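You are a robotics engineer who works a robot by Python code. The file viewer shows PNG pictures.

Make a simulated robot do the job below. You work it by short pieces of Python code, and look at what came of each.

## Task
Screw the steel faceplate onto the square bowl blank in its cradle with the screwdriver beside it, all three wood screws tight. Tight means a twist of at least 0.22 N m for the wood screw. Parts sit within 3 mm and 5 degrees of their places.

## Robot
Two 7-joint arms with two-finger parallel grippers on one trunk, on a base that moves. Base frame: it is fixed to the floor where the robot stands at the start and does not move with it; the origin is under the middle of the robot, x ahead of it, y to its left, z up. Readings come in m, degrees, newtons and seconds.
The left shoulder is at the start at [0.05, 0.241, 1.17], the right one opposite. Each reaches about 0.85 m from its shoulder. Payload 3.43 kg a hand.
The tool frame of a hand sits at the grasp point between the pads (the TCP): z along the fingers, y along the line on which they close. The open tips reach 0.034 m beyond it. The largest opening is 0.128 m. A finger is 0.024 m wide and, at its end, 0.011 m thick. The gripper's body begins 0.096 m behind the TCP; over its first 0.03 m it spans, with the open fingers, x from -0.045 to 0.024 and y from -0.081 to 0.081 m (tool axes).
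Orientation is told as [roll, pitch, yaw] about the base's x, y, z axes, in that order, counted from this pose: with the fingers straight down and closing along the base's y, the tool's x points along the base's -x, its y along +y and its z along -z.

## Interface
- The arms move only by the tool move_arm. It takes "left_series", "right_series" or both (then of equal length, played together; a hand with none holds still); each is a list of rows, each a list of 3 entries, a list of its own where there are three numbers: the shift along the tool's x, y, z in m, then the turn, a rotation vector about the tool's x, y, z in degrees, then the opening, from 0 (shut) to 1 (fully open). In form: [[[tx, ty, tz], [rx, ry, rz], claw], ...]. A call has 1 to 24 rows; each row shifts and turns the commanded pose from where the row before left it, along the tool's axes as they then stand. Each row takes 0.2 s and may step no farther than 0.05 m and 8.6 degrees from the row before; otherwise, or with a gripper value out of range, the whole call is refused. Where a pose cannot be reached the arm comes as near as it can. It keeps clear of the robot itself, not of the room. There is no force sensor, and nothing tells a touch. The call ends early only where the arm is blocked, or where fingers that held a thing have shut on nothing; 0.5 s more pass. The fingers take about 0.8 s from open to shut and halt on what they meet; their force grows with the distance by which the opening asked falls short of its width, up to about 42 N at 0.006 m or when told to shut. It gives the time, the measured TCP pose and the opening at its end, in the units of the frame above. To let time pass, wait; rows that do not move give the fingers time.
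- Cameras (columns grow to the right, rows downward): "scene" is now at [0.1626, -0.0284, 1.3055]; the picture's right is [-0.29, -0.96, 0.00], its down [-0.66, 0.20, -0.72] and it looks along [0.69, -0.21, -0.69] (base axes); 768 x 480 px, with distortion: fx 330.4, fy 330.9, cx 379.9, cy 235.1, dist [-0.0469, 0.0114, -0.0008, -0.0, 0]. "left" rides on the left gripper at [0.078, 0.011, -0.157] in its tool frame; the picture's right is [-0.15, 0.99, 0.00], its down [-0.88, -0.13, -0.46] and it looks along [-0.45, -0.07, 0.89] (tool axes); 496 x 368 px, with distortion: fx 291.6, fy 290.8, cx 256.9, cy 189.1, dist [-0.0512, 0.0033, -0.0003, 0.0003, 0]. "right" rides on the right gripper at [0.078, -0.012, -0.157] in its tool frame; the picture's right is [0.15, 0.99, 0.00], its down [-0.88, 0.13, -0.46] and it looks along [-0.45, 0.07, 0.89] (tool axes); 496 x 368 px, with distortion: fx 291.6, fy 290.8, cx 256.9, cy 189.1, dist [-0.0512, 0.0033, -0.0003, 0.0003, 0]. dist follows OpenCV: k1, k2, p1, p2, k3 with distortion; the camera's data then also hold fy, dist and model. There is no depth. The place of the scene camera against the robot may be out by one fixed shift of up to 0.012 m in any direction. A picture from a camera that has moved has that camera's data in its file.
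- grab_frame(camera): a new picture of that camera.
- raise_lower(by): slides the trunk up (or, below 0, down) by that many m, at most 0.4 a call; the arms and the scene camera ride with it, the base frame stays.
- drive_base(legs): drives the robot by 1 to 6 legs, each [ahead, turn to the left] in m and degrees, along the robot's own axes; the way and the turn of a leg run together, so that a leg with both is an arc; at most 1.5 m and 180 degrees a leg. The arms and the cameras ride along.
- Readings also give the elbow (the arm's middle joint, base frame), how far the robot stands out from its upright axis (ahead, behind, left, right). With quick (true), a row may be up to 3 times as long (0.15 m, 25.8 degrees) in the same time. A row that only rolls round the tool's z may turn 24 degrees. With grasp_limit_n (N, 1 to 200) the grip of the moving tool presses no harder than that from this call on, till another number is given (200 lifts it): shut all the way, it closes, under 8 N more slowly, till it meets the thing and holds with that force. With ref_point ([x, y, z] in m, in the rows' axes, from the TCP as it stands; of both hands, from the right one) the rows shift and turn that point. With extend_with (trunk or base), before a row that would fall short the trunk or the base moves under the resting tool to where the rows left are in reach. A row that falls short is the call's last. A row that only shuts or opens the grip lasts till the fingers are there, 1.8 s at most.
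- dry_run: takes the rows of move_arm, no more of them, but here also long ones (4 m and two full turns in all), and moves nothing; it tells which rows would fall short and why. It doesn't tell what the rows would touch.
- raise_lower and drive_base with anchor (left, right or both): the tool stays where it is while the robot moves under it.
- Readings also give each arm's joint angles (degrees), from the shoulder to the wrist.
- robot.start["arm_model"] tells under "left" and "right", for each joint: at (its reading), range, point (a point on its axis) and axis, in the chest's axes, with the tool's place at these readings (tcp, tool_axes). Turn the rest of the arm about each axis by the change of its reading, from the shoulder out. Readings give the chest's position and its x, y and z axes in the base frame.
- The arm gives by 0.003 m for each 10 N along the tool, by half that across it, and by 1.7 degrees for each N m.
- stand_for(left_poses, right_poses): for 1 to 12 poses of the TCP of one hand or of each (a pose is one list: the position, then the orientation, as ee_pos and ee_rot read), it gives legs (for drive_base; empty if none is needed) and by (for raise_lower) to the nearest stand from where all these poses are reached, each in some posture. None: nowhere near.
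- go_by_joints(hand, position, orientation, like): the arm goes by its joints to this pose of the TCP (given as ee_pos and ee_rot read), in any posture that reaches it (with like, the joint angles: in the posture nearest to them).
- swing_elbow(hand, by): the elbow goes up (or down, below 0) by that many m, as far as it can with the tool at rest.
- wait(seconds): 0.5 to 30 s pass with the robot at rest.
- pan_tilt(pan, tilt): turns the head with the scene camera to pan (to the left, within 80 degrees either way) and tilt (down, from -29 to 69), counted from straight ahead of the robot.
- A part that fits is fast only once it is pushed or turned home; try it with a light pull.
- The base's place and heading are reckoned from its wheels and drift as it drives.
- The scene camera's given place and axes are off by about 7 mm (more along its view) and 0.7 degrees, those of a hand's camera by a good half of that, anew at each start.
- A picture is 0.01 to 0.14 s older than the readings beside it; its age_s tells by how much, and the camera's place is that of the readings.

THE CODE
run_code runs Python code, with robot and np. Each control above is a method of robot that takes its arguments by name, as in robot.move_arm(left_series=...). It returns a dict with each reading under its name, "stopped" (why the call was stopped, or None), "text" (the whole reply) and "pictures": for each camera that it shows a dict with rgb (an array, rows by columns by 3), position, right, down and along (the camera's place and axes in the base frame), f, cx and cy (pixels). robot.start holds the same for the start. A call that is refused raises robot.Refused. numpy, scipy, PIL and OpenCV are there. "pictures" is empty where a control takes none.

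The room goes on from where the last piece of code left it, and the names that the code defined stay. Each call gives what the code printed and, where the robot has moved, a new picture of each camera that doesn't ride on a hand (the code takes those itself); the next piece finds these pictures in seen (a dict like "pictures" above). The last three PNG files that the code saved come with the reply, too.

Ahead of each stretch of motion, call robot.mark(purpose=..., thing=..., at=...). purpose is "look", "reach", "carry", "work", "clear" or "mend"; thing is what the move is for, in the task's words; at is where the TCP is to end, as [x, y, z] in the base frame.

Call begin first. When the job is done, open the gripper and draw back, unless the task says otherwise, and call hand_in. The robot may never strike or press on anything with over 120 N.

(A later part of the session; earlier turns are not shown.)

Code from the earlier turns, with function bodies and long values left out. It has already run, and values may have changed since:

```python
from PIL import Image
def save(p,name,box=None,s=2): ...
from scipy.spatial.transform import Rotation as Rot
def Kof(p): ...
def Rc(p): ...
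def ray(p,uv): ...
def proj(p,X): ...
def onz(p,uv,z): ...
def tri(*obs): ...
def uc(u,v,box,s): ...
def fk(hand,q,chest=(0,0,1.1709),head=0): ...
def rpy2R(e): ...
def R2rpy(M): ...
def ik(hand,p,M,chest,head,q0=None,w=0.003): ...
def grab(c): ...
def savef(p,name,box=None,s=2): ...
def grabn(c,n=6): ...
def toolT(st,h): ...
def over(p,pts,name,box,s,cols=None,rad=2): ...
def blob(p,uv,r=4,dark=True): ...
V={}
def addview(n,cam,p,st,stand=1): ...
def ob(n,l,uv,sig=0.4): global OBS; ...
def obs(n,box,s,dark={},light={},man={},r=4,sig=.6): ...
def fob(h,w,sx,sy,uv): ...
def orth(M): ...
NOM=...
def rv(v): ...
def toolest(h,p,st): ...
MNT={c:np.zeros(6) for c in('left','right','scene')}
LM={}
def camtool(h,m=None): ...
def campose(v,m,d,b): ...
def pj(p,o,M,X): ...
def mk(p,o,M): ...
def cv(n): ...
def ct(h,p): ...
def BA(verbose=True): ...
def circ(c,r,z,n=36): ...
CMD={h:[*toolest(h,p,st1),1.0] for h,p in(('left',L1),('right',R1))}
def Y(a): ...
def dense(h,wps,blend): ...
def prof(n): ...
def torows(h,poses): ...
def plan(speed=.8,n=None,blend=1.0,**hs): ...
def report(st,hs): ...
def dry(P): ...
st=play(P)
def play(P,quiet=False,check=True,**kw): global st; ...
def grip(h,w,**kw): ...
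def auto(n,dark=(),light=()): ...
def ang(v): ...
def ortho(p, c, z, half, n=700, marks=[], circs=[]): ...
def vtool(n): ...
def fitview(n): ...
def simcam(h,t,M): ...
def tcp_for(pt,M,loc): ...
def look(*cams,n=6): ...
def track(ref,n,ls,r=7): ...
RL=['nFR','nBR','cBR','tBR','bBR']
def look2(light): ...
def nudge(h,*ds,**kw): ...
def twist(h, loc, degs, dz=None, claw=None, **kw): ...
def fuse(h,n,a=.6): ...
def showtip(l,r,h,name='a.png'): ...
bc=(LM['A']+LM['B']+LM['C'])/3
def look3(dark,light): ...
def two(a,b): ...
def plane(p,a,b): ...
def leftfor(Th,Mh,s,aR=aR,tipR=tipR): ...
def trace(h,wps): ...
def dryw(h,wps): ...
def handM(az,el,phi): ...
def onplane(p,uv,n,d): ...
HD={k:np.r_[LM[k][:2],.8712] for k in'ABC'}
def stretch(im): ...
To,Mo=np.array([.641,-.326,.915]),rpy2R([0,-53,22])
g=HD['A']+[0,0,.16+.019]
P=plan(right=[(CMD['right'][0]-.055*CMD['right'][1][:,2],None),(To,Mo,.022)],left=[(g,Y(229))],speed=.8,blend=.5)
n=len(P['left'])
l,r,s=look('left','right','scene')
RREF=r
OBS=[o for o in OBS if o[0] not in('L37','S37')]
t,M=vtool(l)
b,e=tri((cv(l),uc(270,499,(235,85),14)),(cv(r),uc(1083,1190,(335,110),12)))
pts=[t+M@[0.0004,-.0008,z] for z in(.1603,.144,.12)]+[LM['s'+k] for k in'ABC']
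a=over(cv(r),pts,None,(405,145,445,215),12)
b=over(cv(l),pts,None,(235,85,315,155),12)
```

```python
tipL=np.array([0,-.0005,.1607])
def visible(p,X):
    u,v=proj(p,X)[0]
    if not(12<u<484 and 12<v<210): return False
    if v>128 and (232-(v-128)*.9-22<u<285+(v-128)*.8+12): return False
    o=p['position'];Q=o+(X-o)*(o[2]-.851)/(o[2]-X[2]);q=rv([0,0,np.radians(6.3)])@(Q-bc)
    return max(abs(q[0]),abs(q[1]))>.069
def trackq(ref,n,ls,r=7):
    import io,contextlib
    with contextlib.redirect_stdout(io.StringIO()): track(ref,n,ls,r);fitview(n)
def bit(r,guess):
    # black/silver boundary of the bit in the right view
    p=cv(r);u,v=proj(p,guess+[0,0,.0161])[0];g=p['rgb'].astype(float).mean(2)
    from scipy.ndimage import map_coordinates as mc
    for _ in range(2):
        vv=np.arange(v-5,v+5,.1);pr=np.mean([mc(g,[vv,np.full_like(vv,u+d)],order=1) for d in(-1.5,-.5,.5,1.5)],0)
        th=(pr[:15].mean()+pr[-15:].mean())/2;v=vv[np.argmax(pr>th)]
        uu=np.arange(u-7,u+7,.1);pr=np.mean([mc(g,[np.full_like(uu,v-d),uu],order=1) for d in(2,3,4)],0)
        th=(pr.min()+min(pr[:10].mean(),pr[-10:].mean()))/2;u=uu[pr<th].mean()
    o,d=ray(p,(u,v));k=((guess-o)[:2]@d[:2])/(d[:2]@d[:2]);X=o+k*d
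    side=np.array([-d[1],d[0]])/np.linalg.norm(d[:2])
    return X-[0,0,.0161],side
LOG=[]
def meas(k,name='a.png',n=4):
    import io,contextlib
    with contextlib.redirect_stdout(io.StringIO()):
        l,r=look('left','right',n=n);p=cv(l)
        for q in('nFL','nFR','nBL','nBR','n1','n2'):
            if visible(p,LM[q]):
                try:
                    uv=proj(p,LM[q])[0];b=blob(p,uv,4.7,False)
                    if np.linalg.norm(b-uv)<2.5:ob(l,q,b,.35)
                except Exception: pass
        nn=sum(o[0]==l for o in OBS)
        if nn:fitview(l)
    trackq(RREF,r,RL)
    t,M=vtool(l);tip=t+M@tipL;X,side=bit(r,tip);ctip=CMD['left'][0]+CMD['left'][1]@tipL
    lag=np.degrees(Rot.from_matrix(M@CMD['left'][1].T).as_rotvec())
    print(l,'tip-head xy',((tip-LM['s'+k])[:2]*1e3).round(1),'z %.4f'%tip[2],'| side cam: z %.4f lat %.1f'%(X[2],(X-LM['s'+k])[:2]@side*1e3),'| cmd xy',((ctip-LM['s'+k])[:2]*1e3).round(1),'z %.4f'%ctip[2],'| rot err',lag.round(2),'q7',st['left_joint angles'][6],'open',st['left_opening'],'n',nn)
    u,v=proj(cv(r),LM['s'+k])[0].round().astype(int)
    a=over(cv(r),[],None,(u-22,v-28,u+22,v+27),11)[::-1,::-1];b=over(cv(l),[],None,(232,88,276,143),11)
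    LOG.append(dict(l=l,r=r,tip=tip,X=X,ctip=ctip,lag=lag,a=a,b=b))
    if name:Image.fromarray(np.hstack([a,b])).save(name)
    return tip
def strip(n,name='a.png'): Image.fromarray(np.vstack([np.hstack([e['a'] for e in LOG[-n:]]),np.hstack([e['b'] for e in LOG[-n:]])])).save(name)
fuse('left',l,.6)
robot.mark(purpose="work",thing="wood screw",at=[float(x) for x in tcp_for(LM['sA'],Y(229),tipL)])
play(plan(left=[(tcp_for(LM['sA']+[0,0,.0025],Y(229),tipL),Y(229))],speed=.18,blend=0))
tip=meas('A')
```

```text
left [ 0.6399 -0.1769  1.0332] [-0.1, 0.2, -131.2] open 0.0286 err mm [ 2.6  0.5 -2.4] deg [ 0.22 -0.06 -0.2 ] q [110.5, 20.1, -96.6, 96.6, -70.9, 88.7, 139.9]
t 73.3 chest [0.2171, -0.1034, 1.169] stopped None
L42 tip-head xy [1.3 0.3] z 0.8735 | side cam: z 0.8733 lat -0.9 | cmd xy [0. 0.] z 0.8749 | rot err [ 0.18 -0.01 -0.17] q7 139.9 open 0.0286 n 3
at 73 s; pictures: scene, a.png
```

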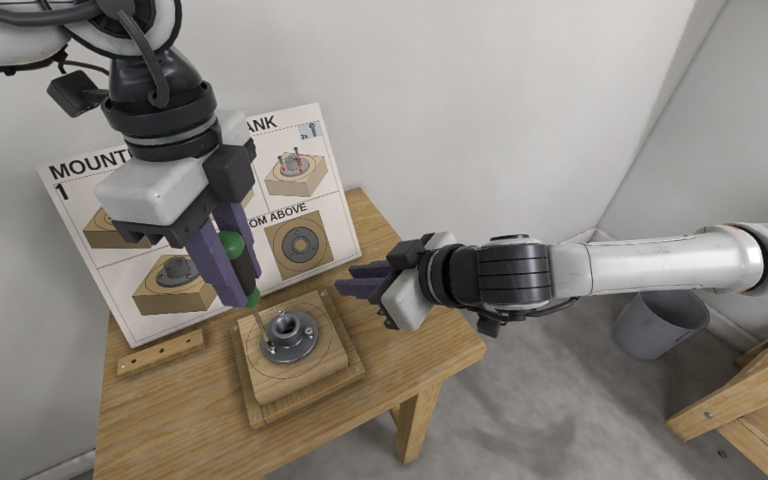

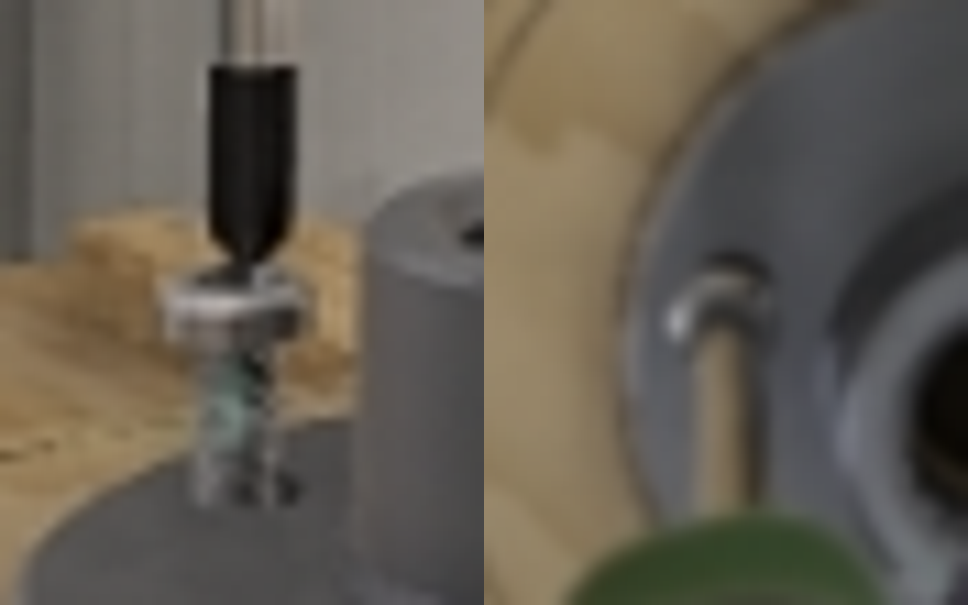

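```python
nudge('left',[-1.2,-.2,0],[-1.2,-.2,-2],[-1.2,-.2,-5],quiet=True)
tip=meas('A')
r=robot.dry_run(left_series=[[[0,0,0],[0,0,22.5],0]]*12);print(r['text'])
try:
    r=robot.dry_run(left_series=[[[0,0,0.0002],[0,0,22.5],0]]*12);print(r['text'])
except Exception as e:print(e)
```

```text
L43 tip-head xy [0.4 0.4] z 0.8705 | side cam: z 0.8702 lat -0.2 | cmd xy [-1.2 -0.2] z 0.8699 | rot err [ 0.28 -0.09 -0.17] q7 140.3 open 0.0286 n 3
every row is in reach
every row is in reach
at 74 s; pictures: scene, a.png
```

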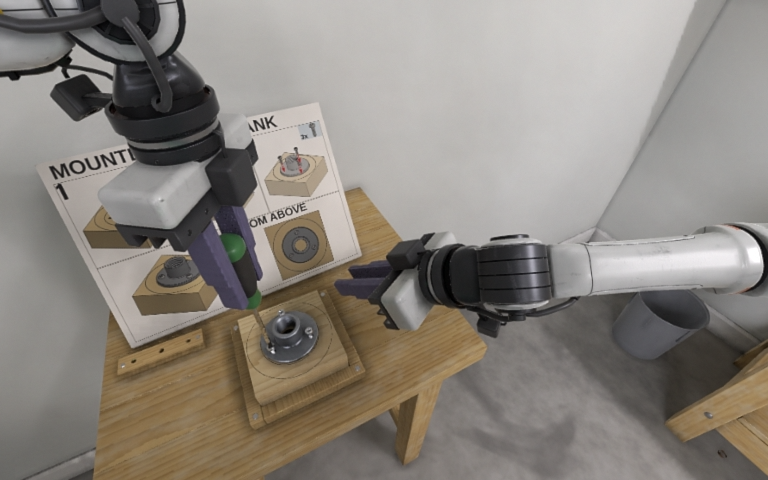

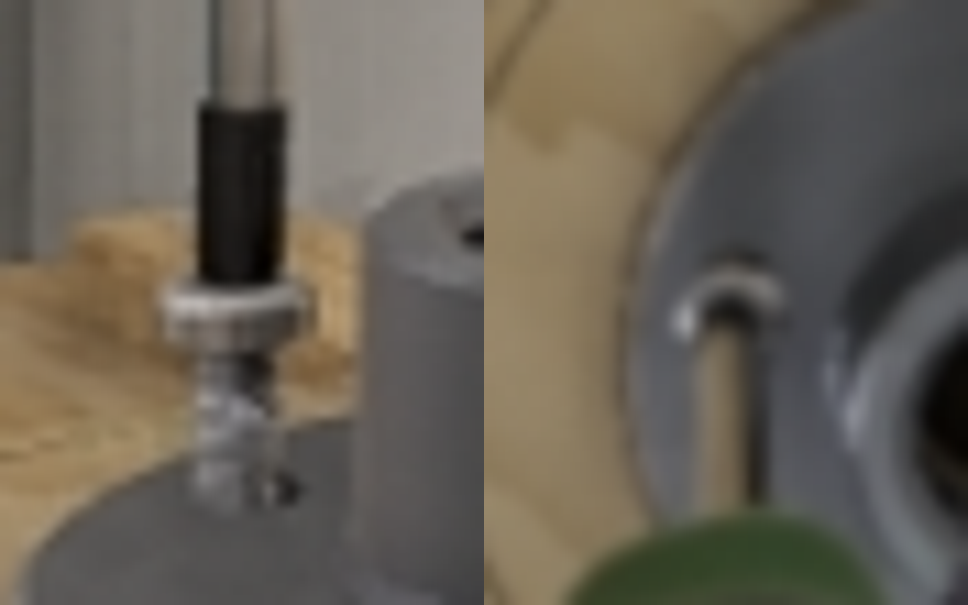

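```python
def roll(deg,feed=0,step=22.5,**kw):
    n=int(np.ceil(abs(deg)/step-1e-6));c,M,k=CMD['left']
    return [(c+M[:,2]*feed*1e-3*(i+1)/n,M@rv([0,0,np.radians(deg*(i+1)/n)]),k) for i in range(n)]
_tr=torows
def torows(h,poses):
    return [[[round(x,6)+0. for x in r[0]],[round(x,4)+0. for x in r[1]],r[2]] for r in _tr(h,poses)]
try:
    play(dict(left=roll(270,2.4)),check=False,quiet=True);tip=meas('A');strip(2)
except robot.Refused as e: print('refused',e)
```

```text
L44 tip-head xy [0.2 0.2] z 0.8687 | side cam: z 0.8682 lat -0.2 | cmd xy [-1.2 -0.9] z 0.8675 | rot err [ 0.17 -0.44  0.  ] q7 -126.1 open 0.0286 n 5
at 78 s; pictures: scene, a.png
```

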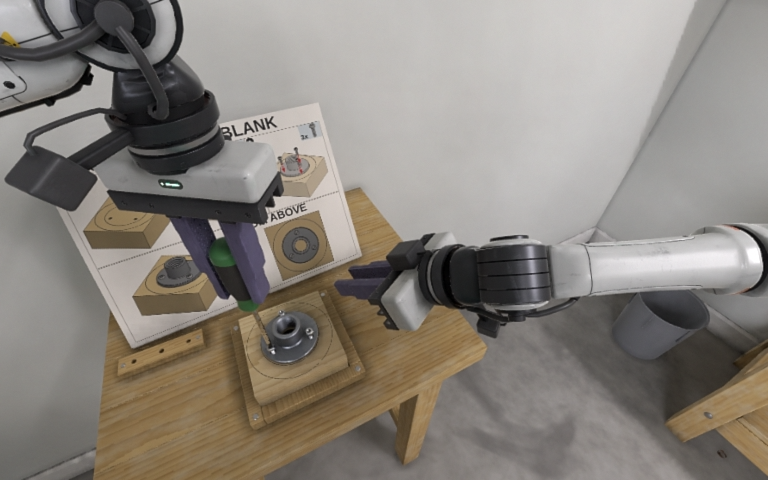

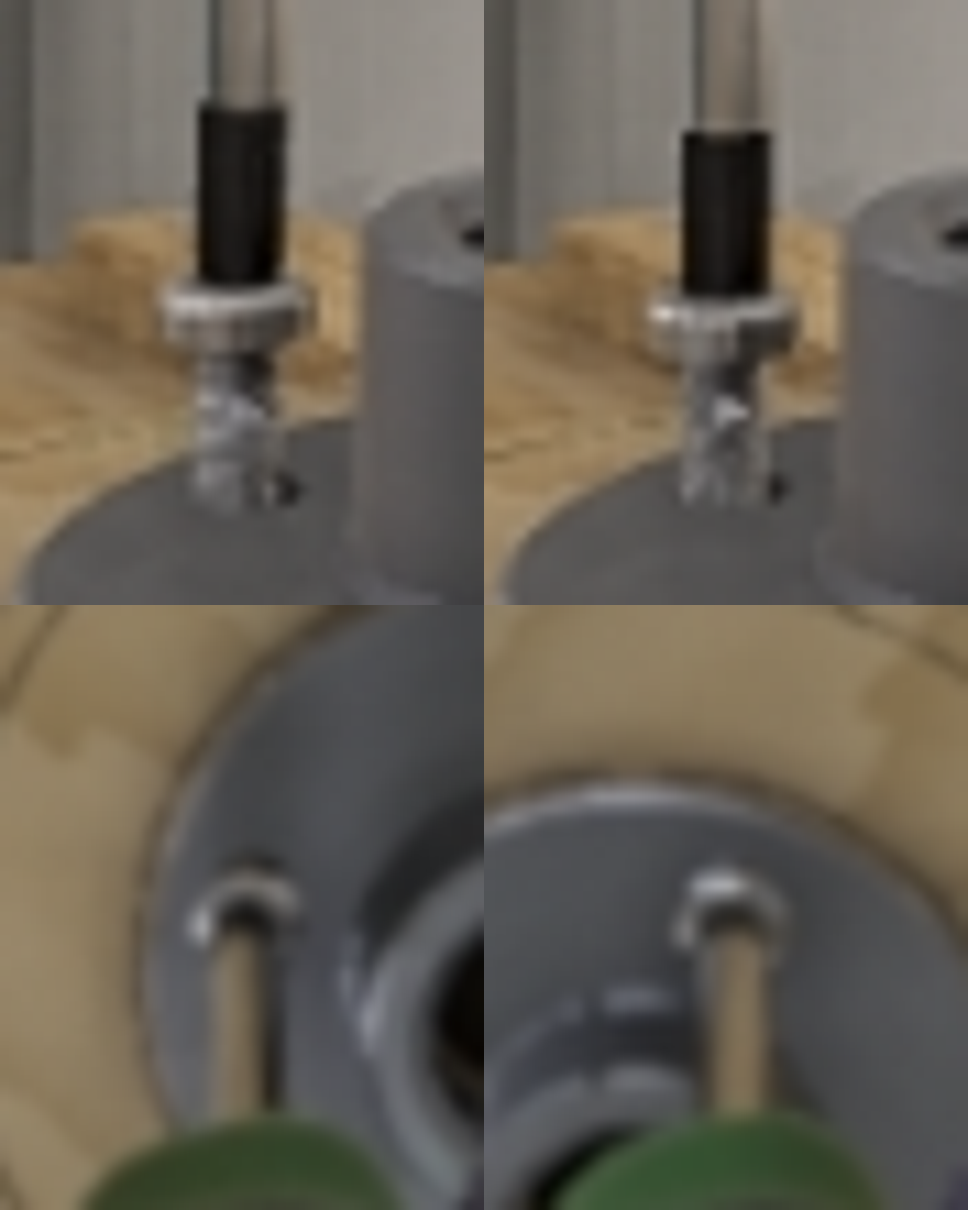

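```python
def seq(*steps):
    # steps: (dx,dy,dz in mm, roll in deg), cumulative, one row each
    c,M,k=CMD['left'];out=[]
    for dx,dy,dz,a in steps:
        c=c+np.array([dx,dy,dz])*1e-3 if abs(a)<=8 else c-M[:,2]*dz*1e-3
        M=M@rv([0,0,np.radians(a)]);out.append((c,M,k))
    return out
def run(*steps): return play(dict(left=seq(*steps)),check=False,quiet=True)
run((0,0,3,-2),(0,0,4,0),*[(0,0,0,-22.5)]*12)
tip=meas('A')
```

```text
L45 tip-head xy [-1.6 -0.5] z 0.8748 | side cam: z 0.8744 lat 1.1 | cmd xy [-1.2 -0.2] z 0.8745 | rot err [ 0.18  0.04 -0.09] q7 142.1 open 0.0286 n 3
at 81 s; pictures: scene, a.png
```

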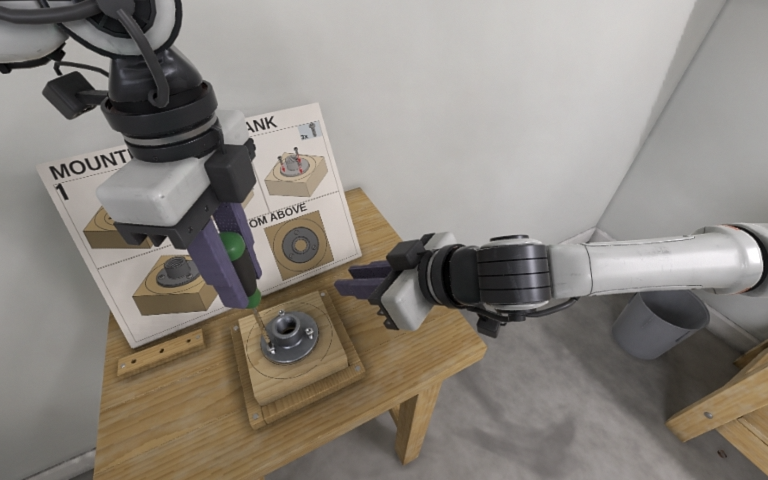

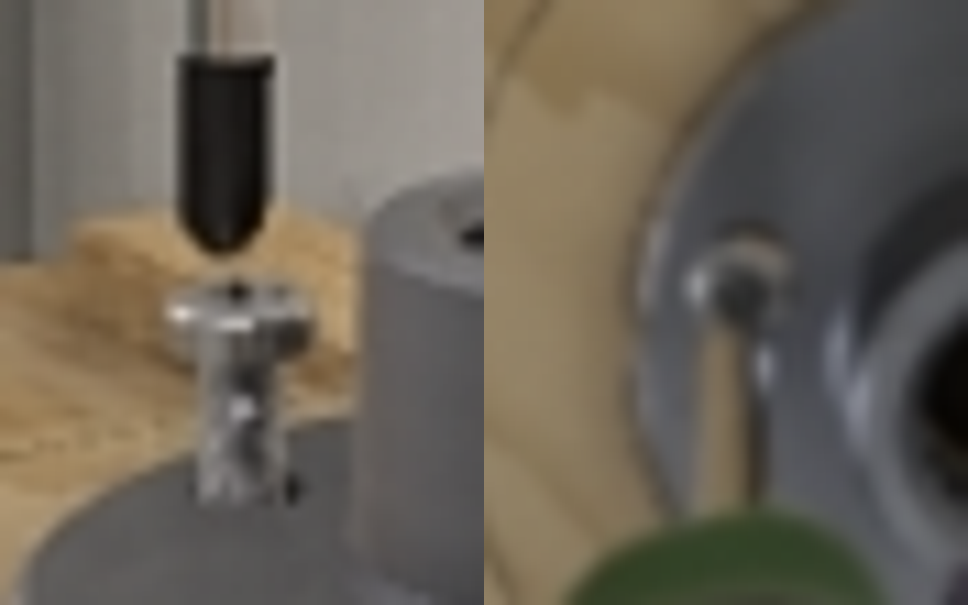

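```python
run((1.3,.2,-1.5,0),(0,0,-3,0),(0,0,-3.5,0))
tip=meas('A')
if LOG[-1]['X'][2]<.8688:
    run(*[(0,0,-1.5/12,272/12)]*12);tip=meas('A')
strip(3)
```

```text
L46 tip-head xy [0.5 0.1] z 0.8685 | side cam: z 0.8678 lat -0.3 | cmd xy [ 0.1 -0. ] z 0.8665 | rot err [ 0.2  -0.15  0.04] q7 142.2 open 0.0286 n 3
L47 tip-head xy [0.2 0.1] z 0.8670 | side cam: z 0.8660 lat -0.6 | cmd xy [ 0.1 -0.7] z 0.8650 | rot err [0.14 0.14 0.76] q7 -126.1 open 0.0286 n 5
at 85 s; pictures: scene, a.png
```

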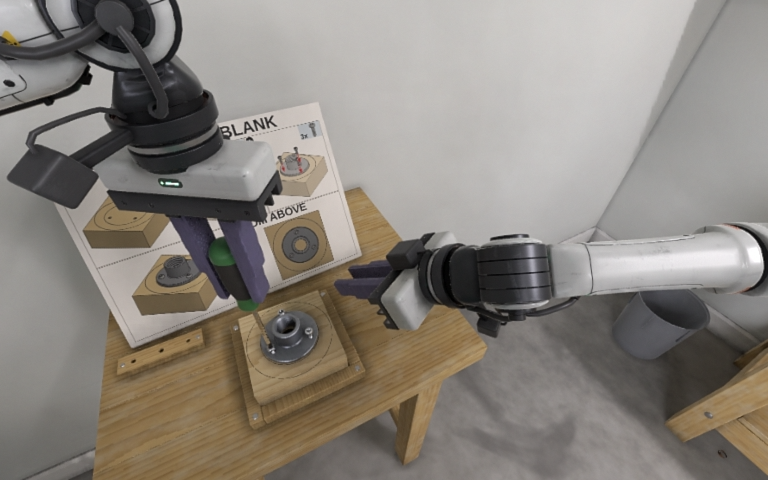

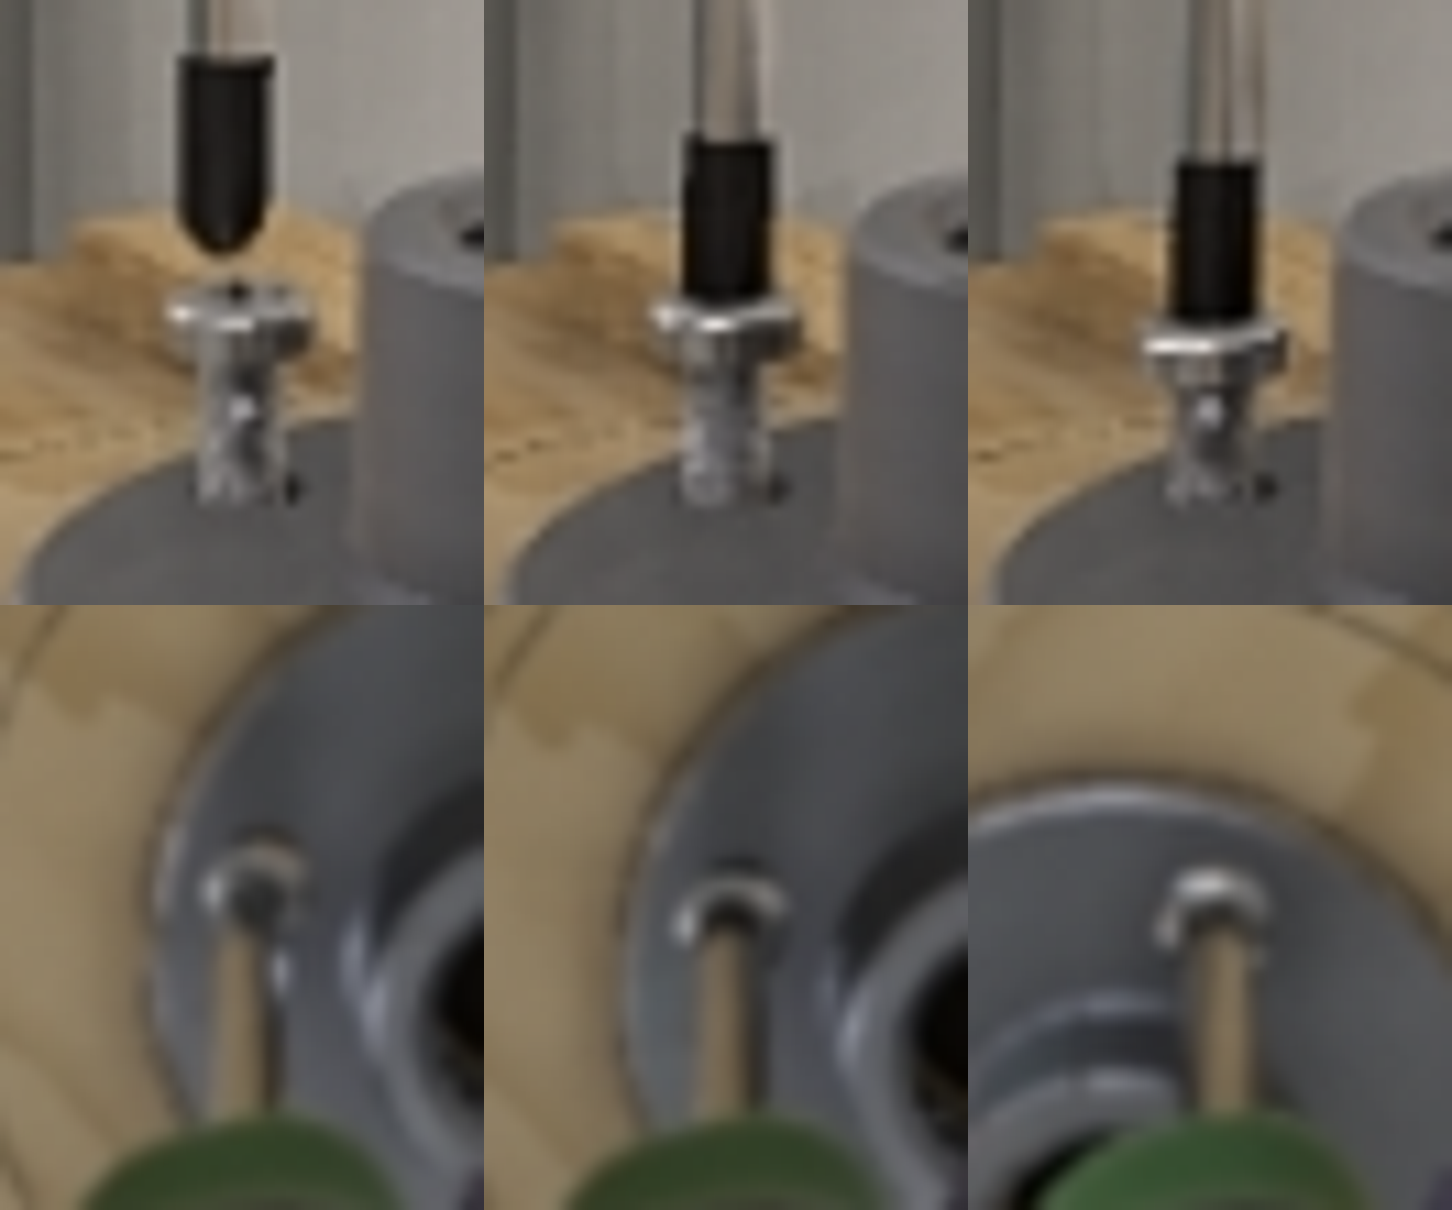

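```python
def yawnow():
    p=grab('left');M=Rc(p)@NOM['left'][1].T
    return np.degrees(Rot.from_matrix(M@CMD['left'][1].T).as_rotvec()).round(2)
print(yawnow(),st['left_ee_rot'],R2rpy(CMD['left'][1]))
def reseat(k,back=270,push=1.8,extra=2):
    zb=LOG[-1]['X'][2];cz=(CMD['left'][0]+CMD['left'][1]@tipL)[2]
    up=(zb+.0065-cz)*1e3;dn=6.5+push;n=int(np.ceil(back/22.6))
    run((0,0,up*.45,-extra),(0,0,up*.55,0),*[(0,0,0,-back/n)]*n,(0,0,-dn*.2,0),(0,0,-dn*.4,0),(0,0,-dn*.4,0))
    meas(k,None);return LOG[-1]['X'][2]<zb+.0007
def stroke(k,deg=272):
    zb=LOG[-1]['X'][2];n=int(np.ceil(deg/22.8));f=2.5*deg/360
    run(*[(0,0,-f/n,deg/n)]*n);meas(k,None);adv=(zb-LOG[-1]['X'][2])*1e3;print('   advance %.2f of %.2f'%(adv,f),'lag',yawnow(),st['left_ee_rot'],'t',st['clock']);return adv>f-.7
for i in range(3):
    if not reseat('A'):print('not seated');break
    if not stroke('A'):print('no advance');break
strip(3)
```

```text
[0.18 0.09 0.7 ] [0.0, 0.2, -40.2] [  0.   0. -41.]
L48 tip-head xy [0.3 0.1] z 0.8667 | side cam: z 0.8663 lat -0.3 | cmd xy [ 0.1 -0. ] z 0.8642 | rot err [-0.05 -0.32 -0.02] q7 142.0 open 0.0286 n 3
L49 tip-head xy [ 0.3 -0. ] z 0.8648 | side cam: z 0.8643 lat -0.5 | cmd xy [ 0.1 -0.7] z 0.8624 | rot err [0.07 0.02 0.78] q7 -126.0 open 0.0286 n 5
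   advance 2.04 of 1.89 lag [0.03 0.04 0.85] [0.0, 0.1, -40.3] t 91.7
L50 tip-head xy [0.2 0.2] z 0.8641 | side cam: z 0.8641 lat -0.4 | cmd xy [ 0.1 -0. ] z 0.8625 | rot err [ 0.   -0.27 -0.22] q7 141.5 open 0.0286 n 3
L51 tip-head xy [ 0.3 -0. ] z 0.8630 | side cam: z 0.8621 lat -0.4 | cmd xy [ 0.1 -0.7] z 0.8606 | rot err [ 0.19 -0.17  0.94] q7 -125.8 open 0.0286 n 5
   advance 1.99 of 1.89 lag [ 0.21 -0.22  0.93] [0.2, 0.0, -40.1] t 98.0
L52 tip-head xy [ 0.1 -0.1] z 0.8627 | side cam: z 0.8622 lat -0.3 | cmd xy [ 0.1 -0. ] z 0.8603 | rot err [ 0.08 -0.25 -0.08] q7 141.4 open 0.0287 n 3
L53 tip-head xy [ 0.5 -0.2] z 0.8607 | side cam: z 0.8602 lat -0.5 | cmd xy [ 0.1 -0.7] z 0.8585 | rot err [ 0.09 -0.26  0.93] q7 -125.6 open 0.0287 n 5
   advance 1.99 of 1.89 lag [ 0.04 -0.21  0.9 ] [0.2, -0.2, -40.1] t 104.6
at 105 s; pictures: scene, a.png
```

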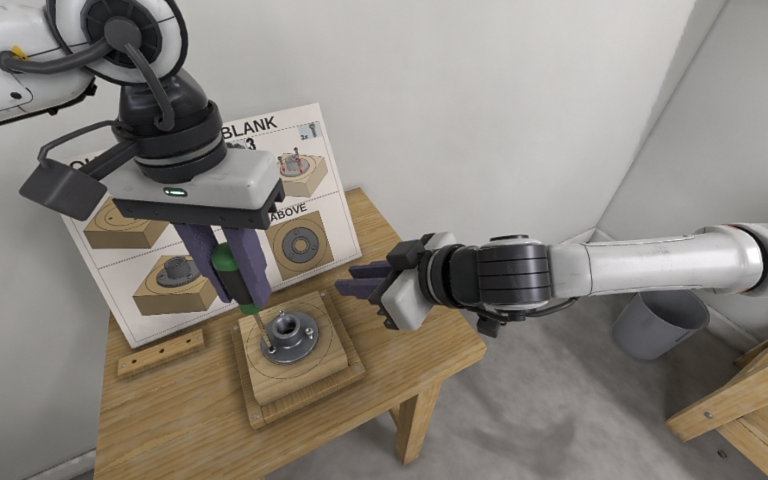

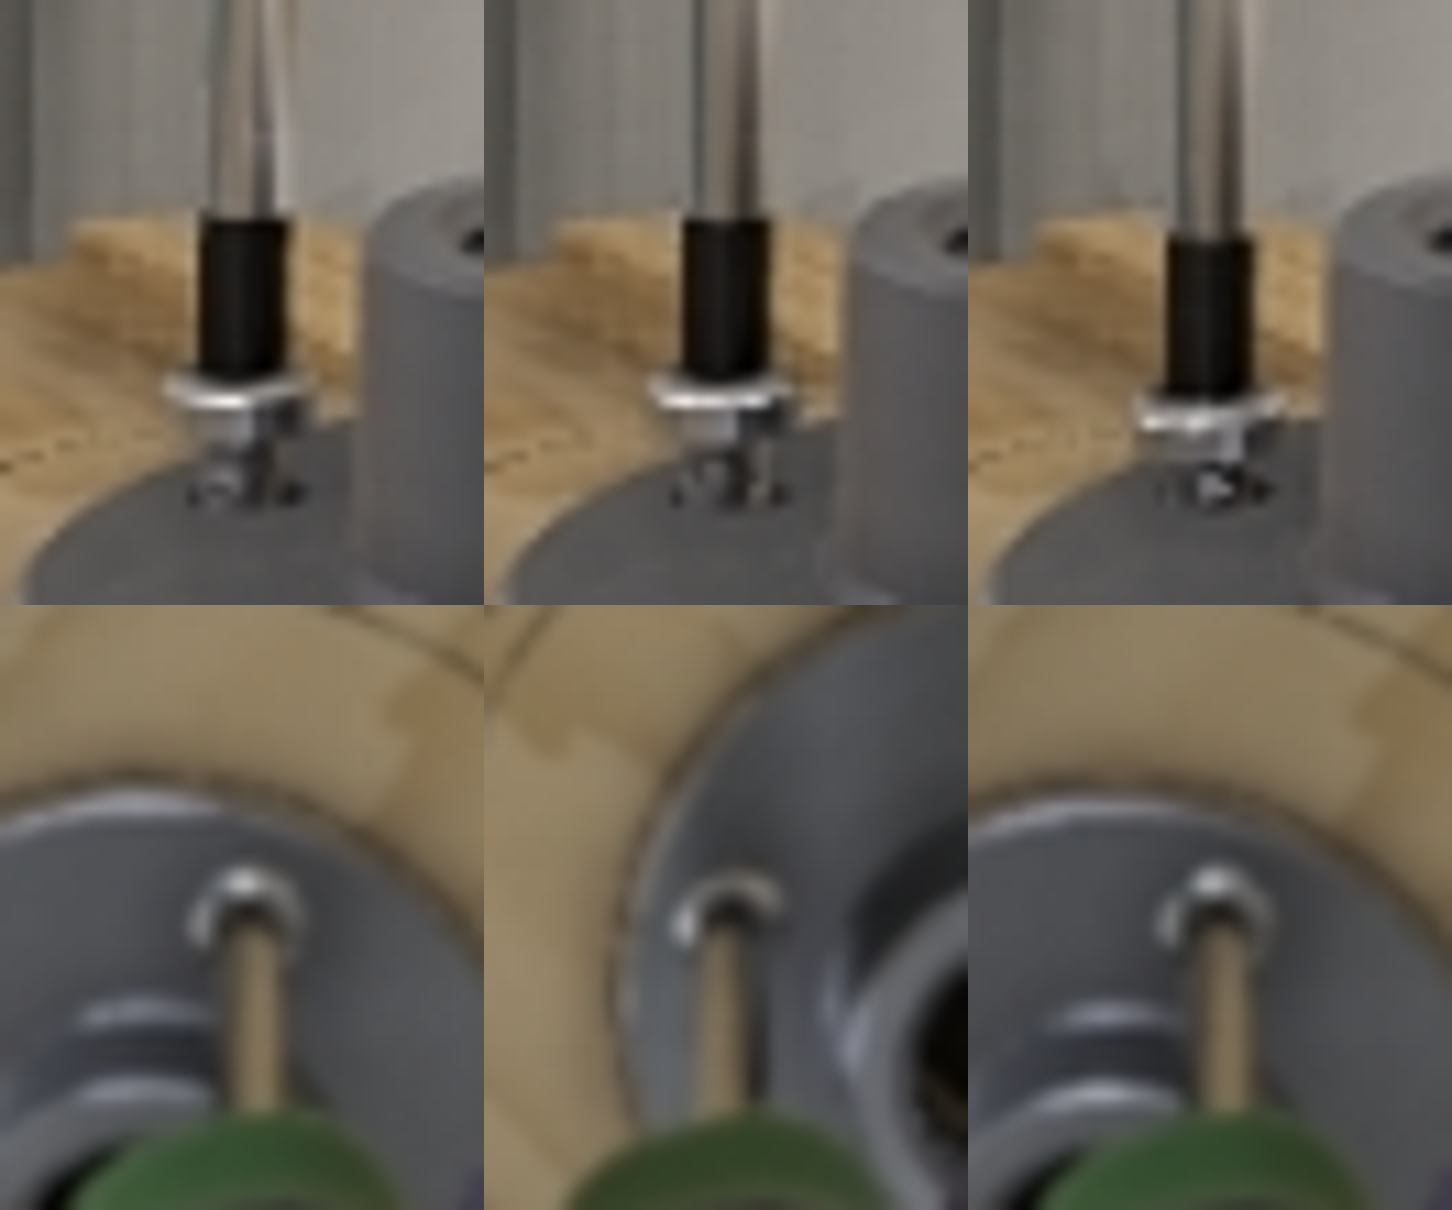

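```python
def stroke(k,deg=272):
    zb=LOG[-1]['X'][2];n=int(np.ceil(deg/22.8));f=2.63*deg/360
    run(*[(0,0,-f/n,deg/n)]*n);meas(k,None);adv=(zb-LOG[-1]['X'][2])*1e3;print('   advance %.2f of %.2f'%(adv,f),'lag',yawnow(),st['left_ee_rot'],'t',st['clock']);return adv>f-.7
if reseat('A'): stroke('A')
strip(2)
r=LOG[-1]['r'];u,v=proj(cv(r),LM['hA'])[0].round().astype(int)
im=over(cv(r),circ(LM['sA'],.0056,.8556,16),None,(u-16,v-10,u+16,v+20),30)[::-1,::-1];Image.fromarray(im).save('b.png')
```

```text
L54 tip-head xy [0.1 0.2] z 0.8606 | side cam: z 0.8602 lat -0.4 | cmd xy [ 0.1 -0. ] z 0.8584 | rot err [-0.09 -0.08 -0.39] q7 140.6 open 0.0287 n 3
L55 tip-head xy [ 0.3 -0. ] z 0.8591 | side cam: z 0.8583 lat -0.4 | cmd xy [ 0.1 -0.7] z 0.8564 | rot err [ 0.14 -0.15 -0.02] q7 -126.9 open 0.0287 n 5
   advance 1.88 of 1.99 lag [ 0.26 -0.17  0.  ] [0.1, -0.1, -41.1] t 111.2
at 111 s; pictures: scene, a.png, b.png
```

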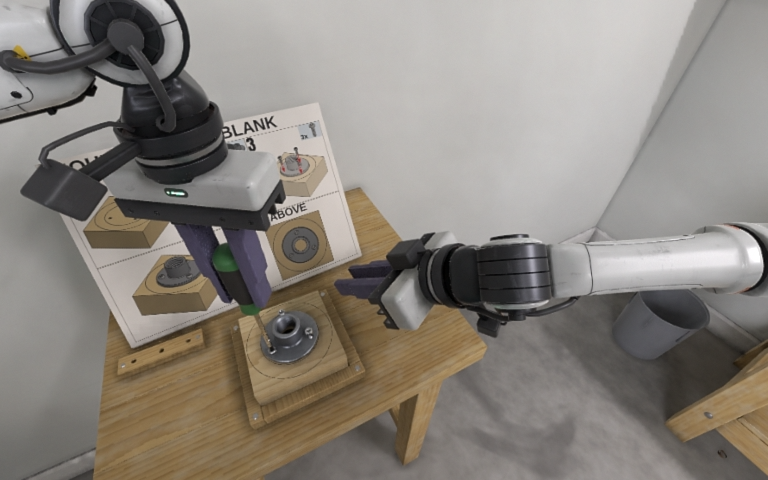

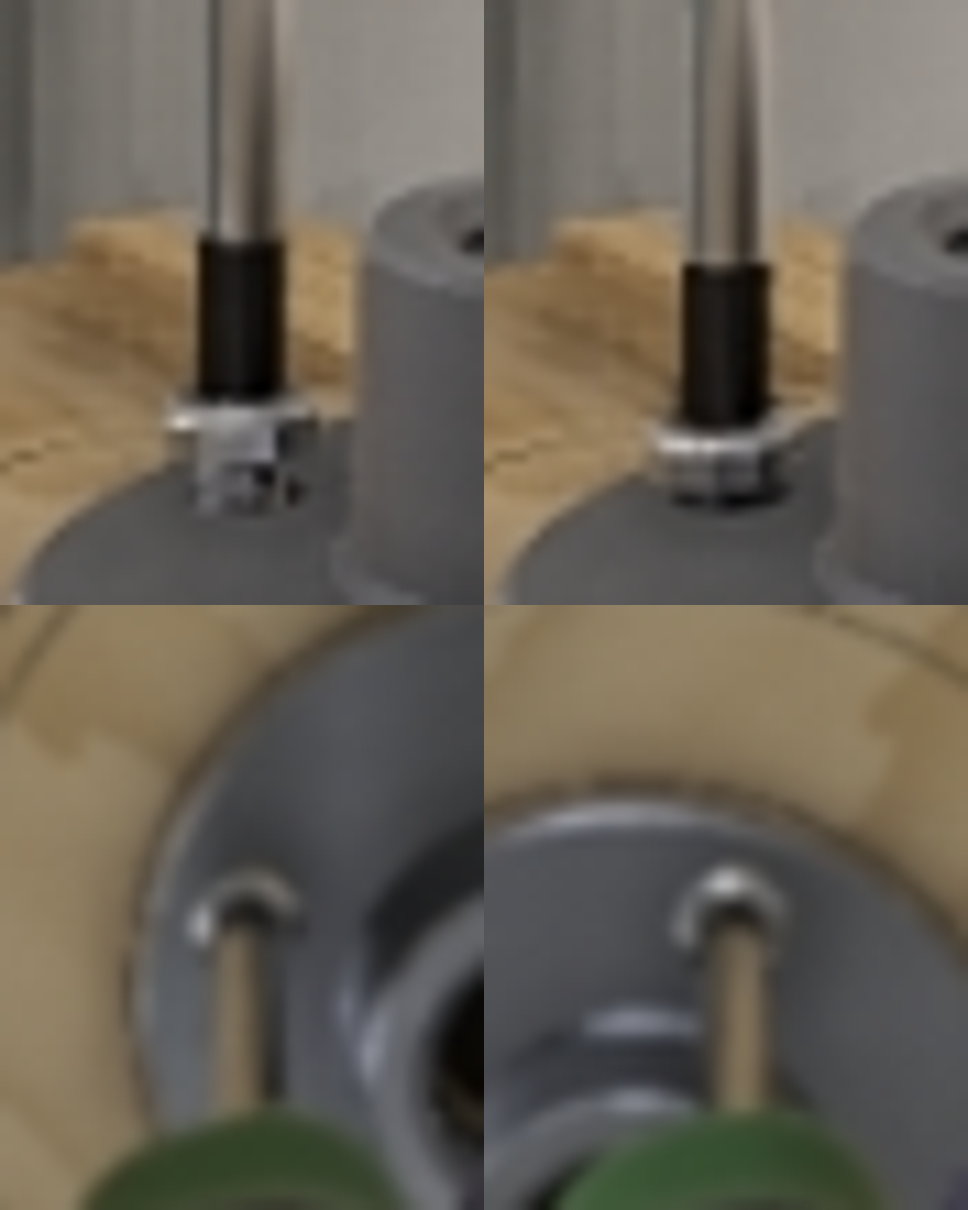

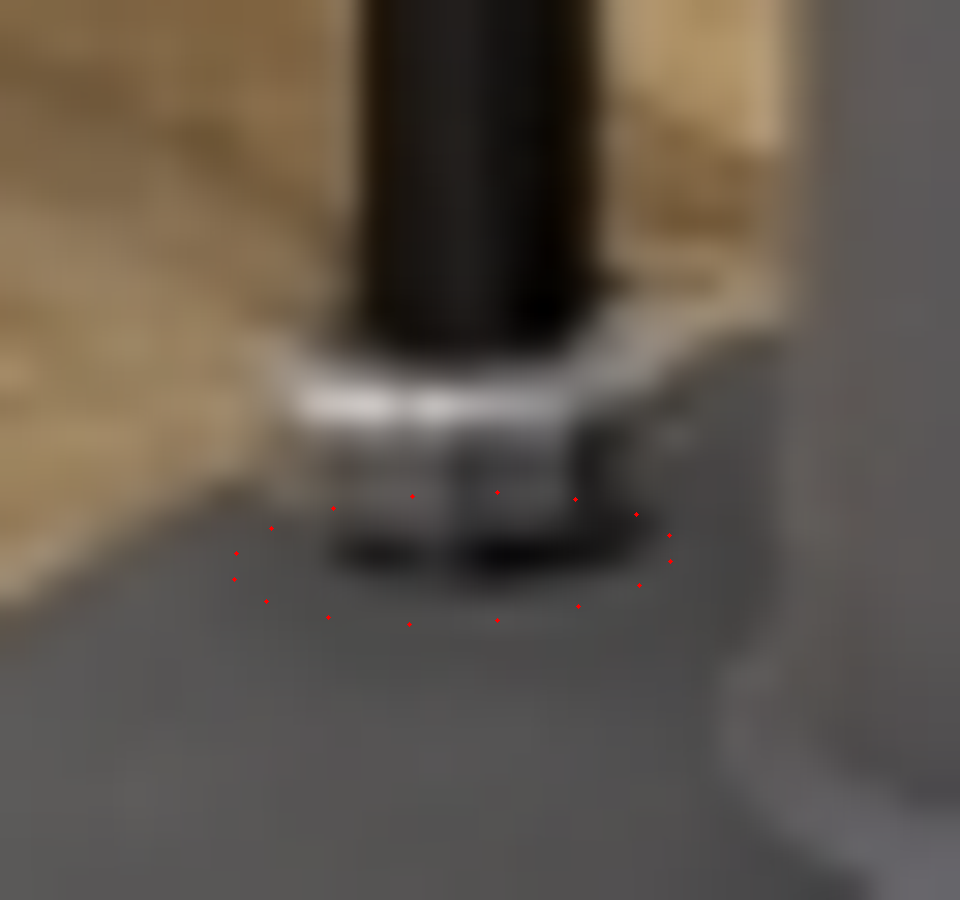

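```python
def zoomhead(k,n=2,name='b.png'):
    ims=[]
    for e in LOG[-n:]:
        r=e['r'];u,v=proj(cv(RREF),LM['h'+k])[0].round().astype(int)
        ims.append(over(cv(r),circ(LM['s'+k],.0056,.8556,8),None,(u-12,v-8,u+12,v+24),20,rad=1)[::-1,::-1])
    Image.fromarray(np.hstack(ims)).save(name)
if reseat('A',push=3): stroke('A',182)
zoomhead('A',3)
```

```text
L56 tip-head xy [0.1 0.1] z 0.8589 | side cam: z 0.8580 lat -0.1 | cmd xy [ 0.1 -0. ] z 0.8553 | rot err [ 0.2  -0.37 -0.48] q7 140.5 open 0.0287 n 3
L57 tip-head xy [0.8 0. ] z 0.8575 | side cam: z 0.8566 lat -0.2 | cmd xy [ 0.9 -0.7] z 0.8539 | rot err [ 0.05 -0.04  0.04] q7 -37.6 open 0.0287 n 2
   advance 1.36 of 1.33 lag [ 0.02 -0.06  0.02] [0.0, -0.1, 49.1] t 117.0
at 117 s; pictures: scene, b.png
```

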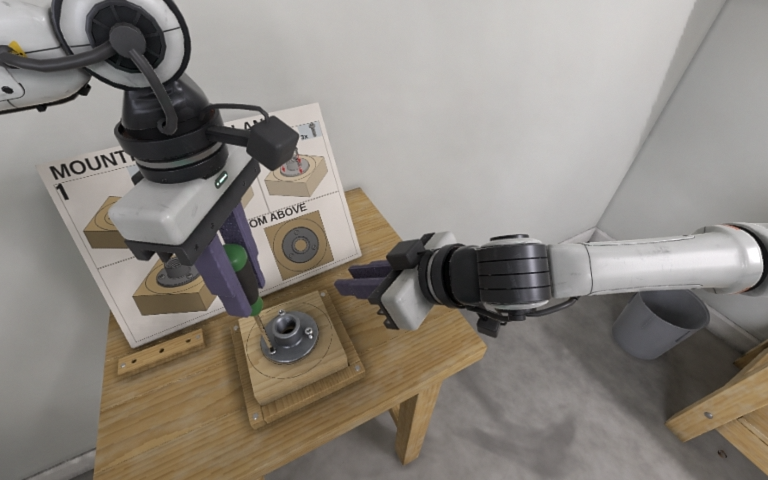

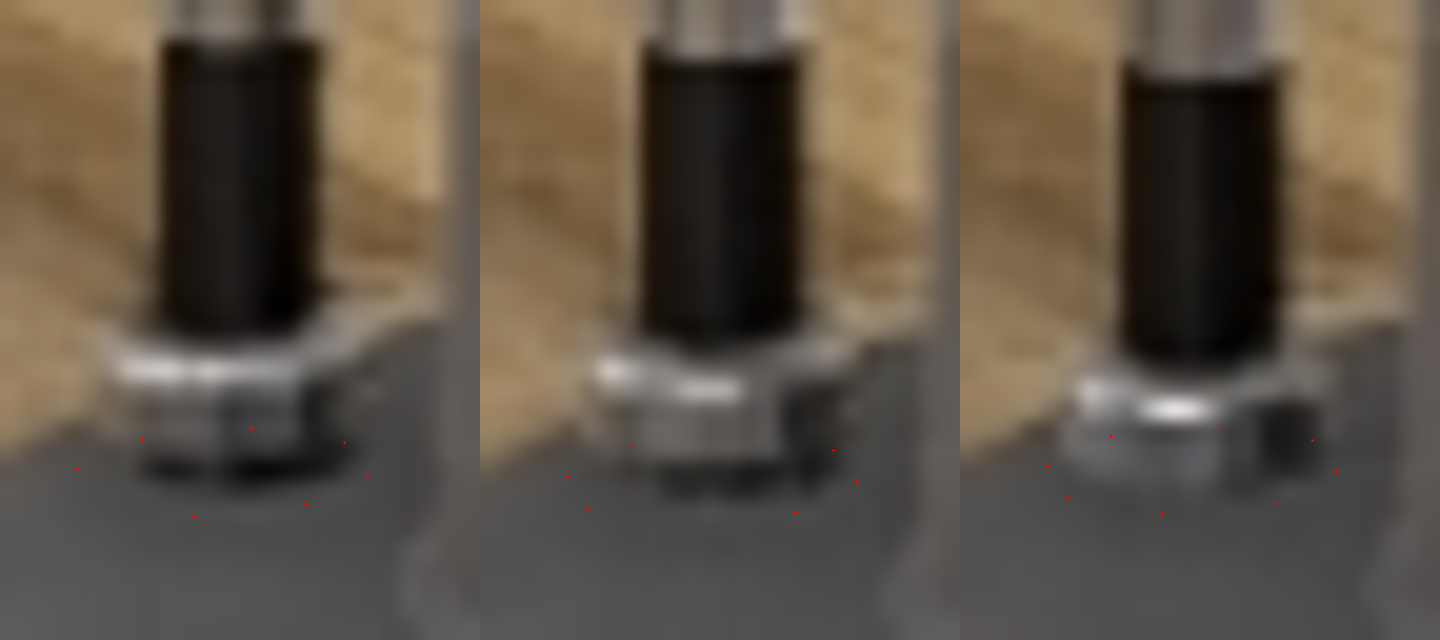

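```python
def handle_ang(n):
    # twist of the square handle in the grip, from the edge between its green cap and black grip
    im=V[n]['p']['rgb'].astype(float);g=im[...,1]-(im[...,0]+im[...,2])/2;us=np.arange(240,268);vs=[]
    for u in us:
        pr=g[166:190,u];lo,hi=pr[:4].mean(),pr[-5:].mean();w=np.clip((pr-lo)/(hi-lo),0,1);k=np.argmax(w>.5);vs.append(166+k-1+(.5-w[k-1])/(w[k]-w[k-1]))
    c=np.polyfit(us-254,vs,1);return round(-np.degrees(np.arctan(c[0])),2),round(c[1],2)
print([handle_ang(e['l']) for e in LOG])
def inch(k,deg,nmax,thr,base=0):
    for i in range(nmax):
        z0=LOG[-1]['X'][2]
        if st['left_joint angles'][6]-deg<-168:print('end of range');return None
        run((0,0,-2.63*deg/360,deg));meas(k,None);e=LOG[-1];print('    handle',handle_ang(e['l']),'t',st['clock'])
        if e['lag'][2]-base>thr or e['X'][2]>z0+.0005 or st['left_opening']>.0292:return True
    return False
print(inch('A',20,6,.4));zoomhead('A',3)
```

```text
[(np.float64(7.1), np.float64(174.43)), (np.float64(7.14), np.float64(174.52)), (np.float64(7.26), np.float64(174.59)), (np.float64(7.25), np.float64(174.54)), (np.float64(7.63), np.float64(174.54)), (np.float64(7.12), np.float64(174.58)), (np.float64(7.61), np.float64(174.51)), (np.float64(7.14), np.float64(174.54)), (np.float64(7.51), np.float64(174.46)), (np.float64(7.03), np.float64(174.49)), (np.float64(7.16), np.float64(174.5)), (np.float64(7.16), np.float64(174.47)), (np.float64(7.33), np.float64(174.48)), (np.float64(7.11), np.float64(174.48)), (np.float64(7.54), np.float64(174.43)), (np.float64(8.32), np.float64(174.28))]
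L58 tip-head xy [ 0.7 -0.1] z 0.8576 | side cam: z 0.8567 lat -0.1 | cmd xy [ 0.7 -0.8] z 0.8538 | rot err [ 0.1  -0.12  0.02] q7 -57.2 open 0.0287 n 2
    handle (np.float64(7.62), np.float64(174.35)) t 117.5
L59 tip-head xy [0.5 0.1] z 0.8566 | side cam: z 0.8566 lat -0.5 | cmd xy [ 0.6 -0.8] z 0.8537 | rot err [ 0.15 -0.35  0.04] q7 -76.9 open 0.0287 n 3
    handle (np.float64(7.38), np.float64(174.36)) t 118.1
L60 tip-head xy [0.3 0. ] z 0.8573 | side cam: z 0.8564 lat 0.0 | cmd xy [ 0.4 -0.8] z 0.8535 | rot err [ 0.13 -0.06  0.03] q7 -97.1 open 0.0287 n 4
    handle (np.float64(7.39), np.float64(174.37)) t 118.8
L61 tip-head xy [ 0.3 -0.2] z 0.8570 | side cam: z 0.8562 lat -0.2 | cmd xy [ 0.2 -0.8] z 0.8534 | rot err [ 0.26 -0.17 -0.01] q7 -117.0 open 0.0287 n 5
    handle (np.float64(7.44), np.float64(174.42)) t 119.4
L62 tip-head xy [ 0.4 -0.1] z 0.8568 | side cam: z 0.8561 lat -0.2 | cmd xy [ 0.1 -0.6] z 0.8532 | rot err [ 0.2  -0.39 -0.07] q7 -136.7 open 0.0287 n 4
    handle (np.float64(6.77), np.float64(174.47)) t 120.0
L63 tip-head xy [ 0.  -0.2] z 0.8571 | side cam: z 0.8562 lat -0.7 | cmd xy [ 0.  -0.5] z 0.8531 | rot err [ 0.13 -0.4   0.87] q7 -155.6 open 0.0287 n 3
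    handle (np.float64(7.35), np.float64(174.25)) t 120.5
True
at 121 s; pictures: scene, b.png
```

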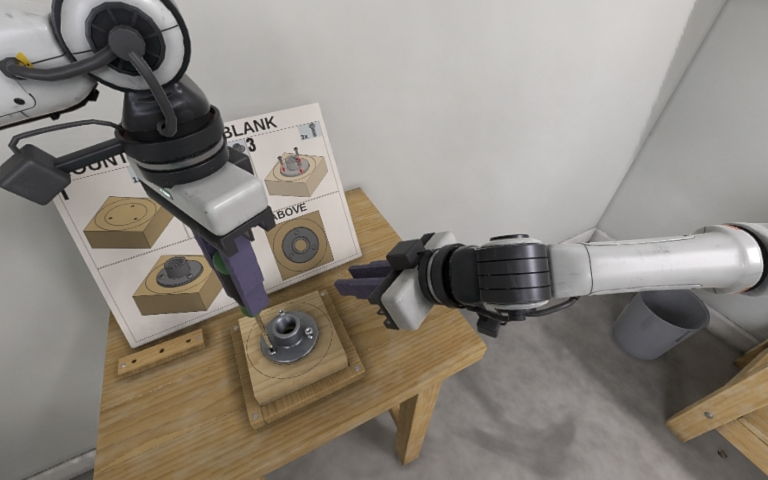

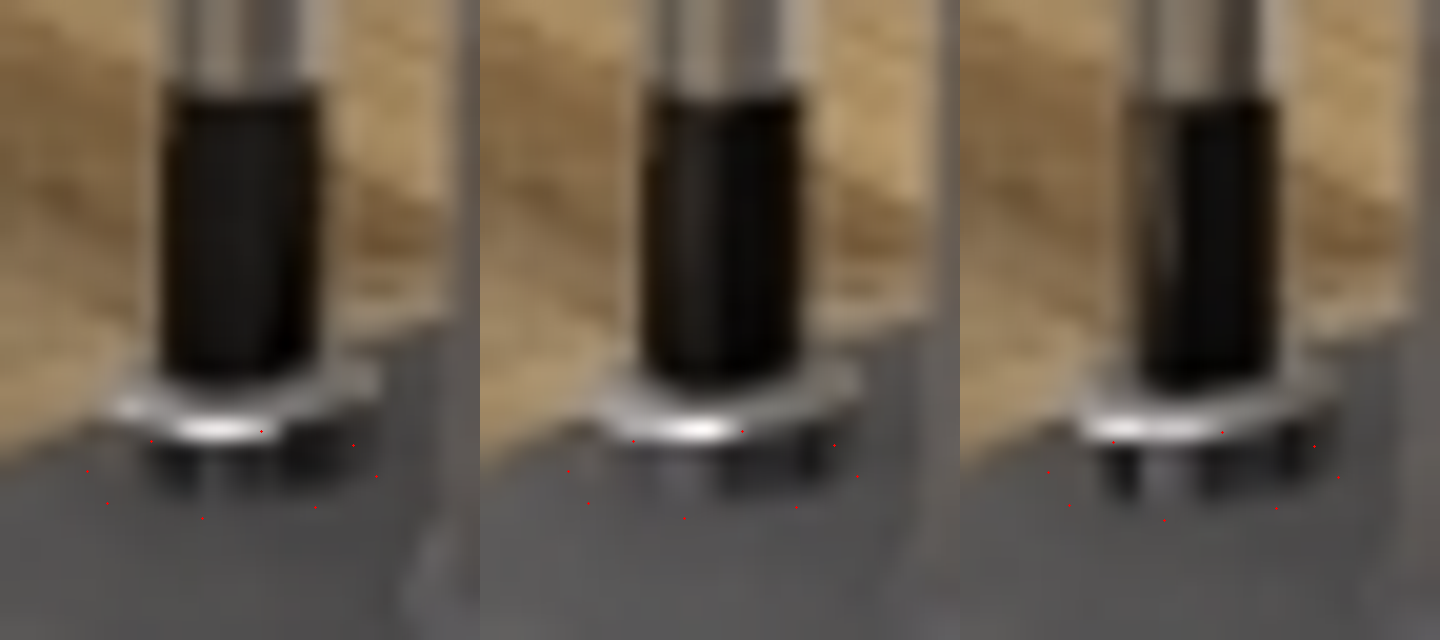

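```python
print(st['text'])
st=robot.wait(seconds=0.5);print(st['text']);meas('A');
```

```text
clock: 120.5
left_ee_pos: [0.6369, -0.1773, 1.0187]
left_ee_rot: [0.4, 0.0, -70.2]
left_opening: 0.0287
left_joint angles: [97.4, 20.5, -83.8, 98.2, -82.1, 97.8, -155.6]
left_elbow: [0.6402, 0.12, 1.2096]
right_ee_pos: [0.6413, -0.3252, 0.9144]
right_ee_rot: [0.0, -53.0, 21.8]
right_opening: 0.0227
right_joint angles: [63.9, 57.6, -86.3, 130.2, -152.9, 45.6, -126.1]
right_elbow: [0.2885, -0.6372, 1.0914]
left joints allow a turn about the tool's z of: [10.0, -360.0]
trunk travel left (down, up): [-0.341, 0.06]
robot x, y, heading: [0.2165, -0.1087, -15.9]
stands out: [0.508, 0.28, 0.387, 0.552]
chest position: [0.2167, -0.1041, 1.1699]
chest axes: [[0.9617, -0.2741, 0.0008], [0.2741, 0.9617, 0.0002], [-0.0008, 0.0001, 1.0]]
head pan, tilt: [-17.0, 43.7]
clock: 121.0
left_ee_pos: [0.6369, -0.1771, 1.0187]
left_ee_rot: [0.4, -0.1, -70.3]
left_opening: 0.0287
left_joint angles: [97.4, 20.5, -83.8, 98.3, -82.2, 97.8, -155.7]
left_elbow: [0.6402, 0.12, 1.2096]
right_ee_pos: [0.6413, -0.3251, 0.9144]
right_ee_rot: [0.0, -53.0, 21.8]
right_opening: 0.0227
right_joint angles: [63.9, 57.6, -86.3, 130.2, -152.9, 45.6, -126.1]
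right_elbow: [0.2885, -0.6372, 1.0914]
trunk travel left (down, up): [-0.341, 0.06]
robot x, y, heading: [0.2165, -0.1087, -15.9]
stands out: [0.508, 0.28, 0.388, 0.552]
chest position: [0.2168, -0.104, 1.1699]
chest axes: [[0.9617, -0.2741, 0.0008], [0.2741, 0.9617, 0.0], [-0.0008, 0.0002, 1.0]]
head pan, tilt: [-17.0, 43.7]
L64 tip-head xy [ 0.2 -0.3] z 0.8570 | side cam: z 0.8562 lat -0.7 | cmd xy [ 0.  -0.5] z 0.8531 | rot err [ 0.05 -0.42  0.73] q7 -155.7 open 0.0287 n 3
at 121 s; pictures: scene, a.png
```

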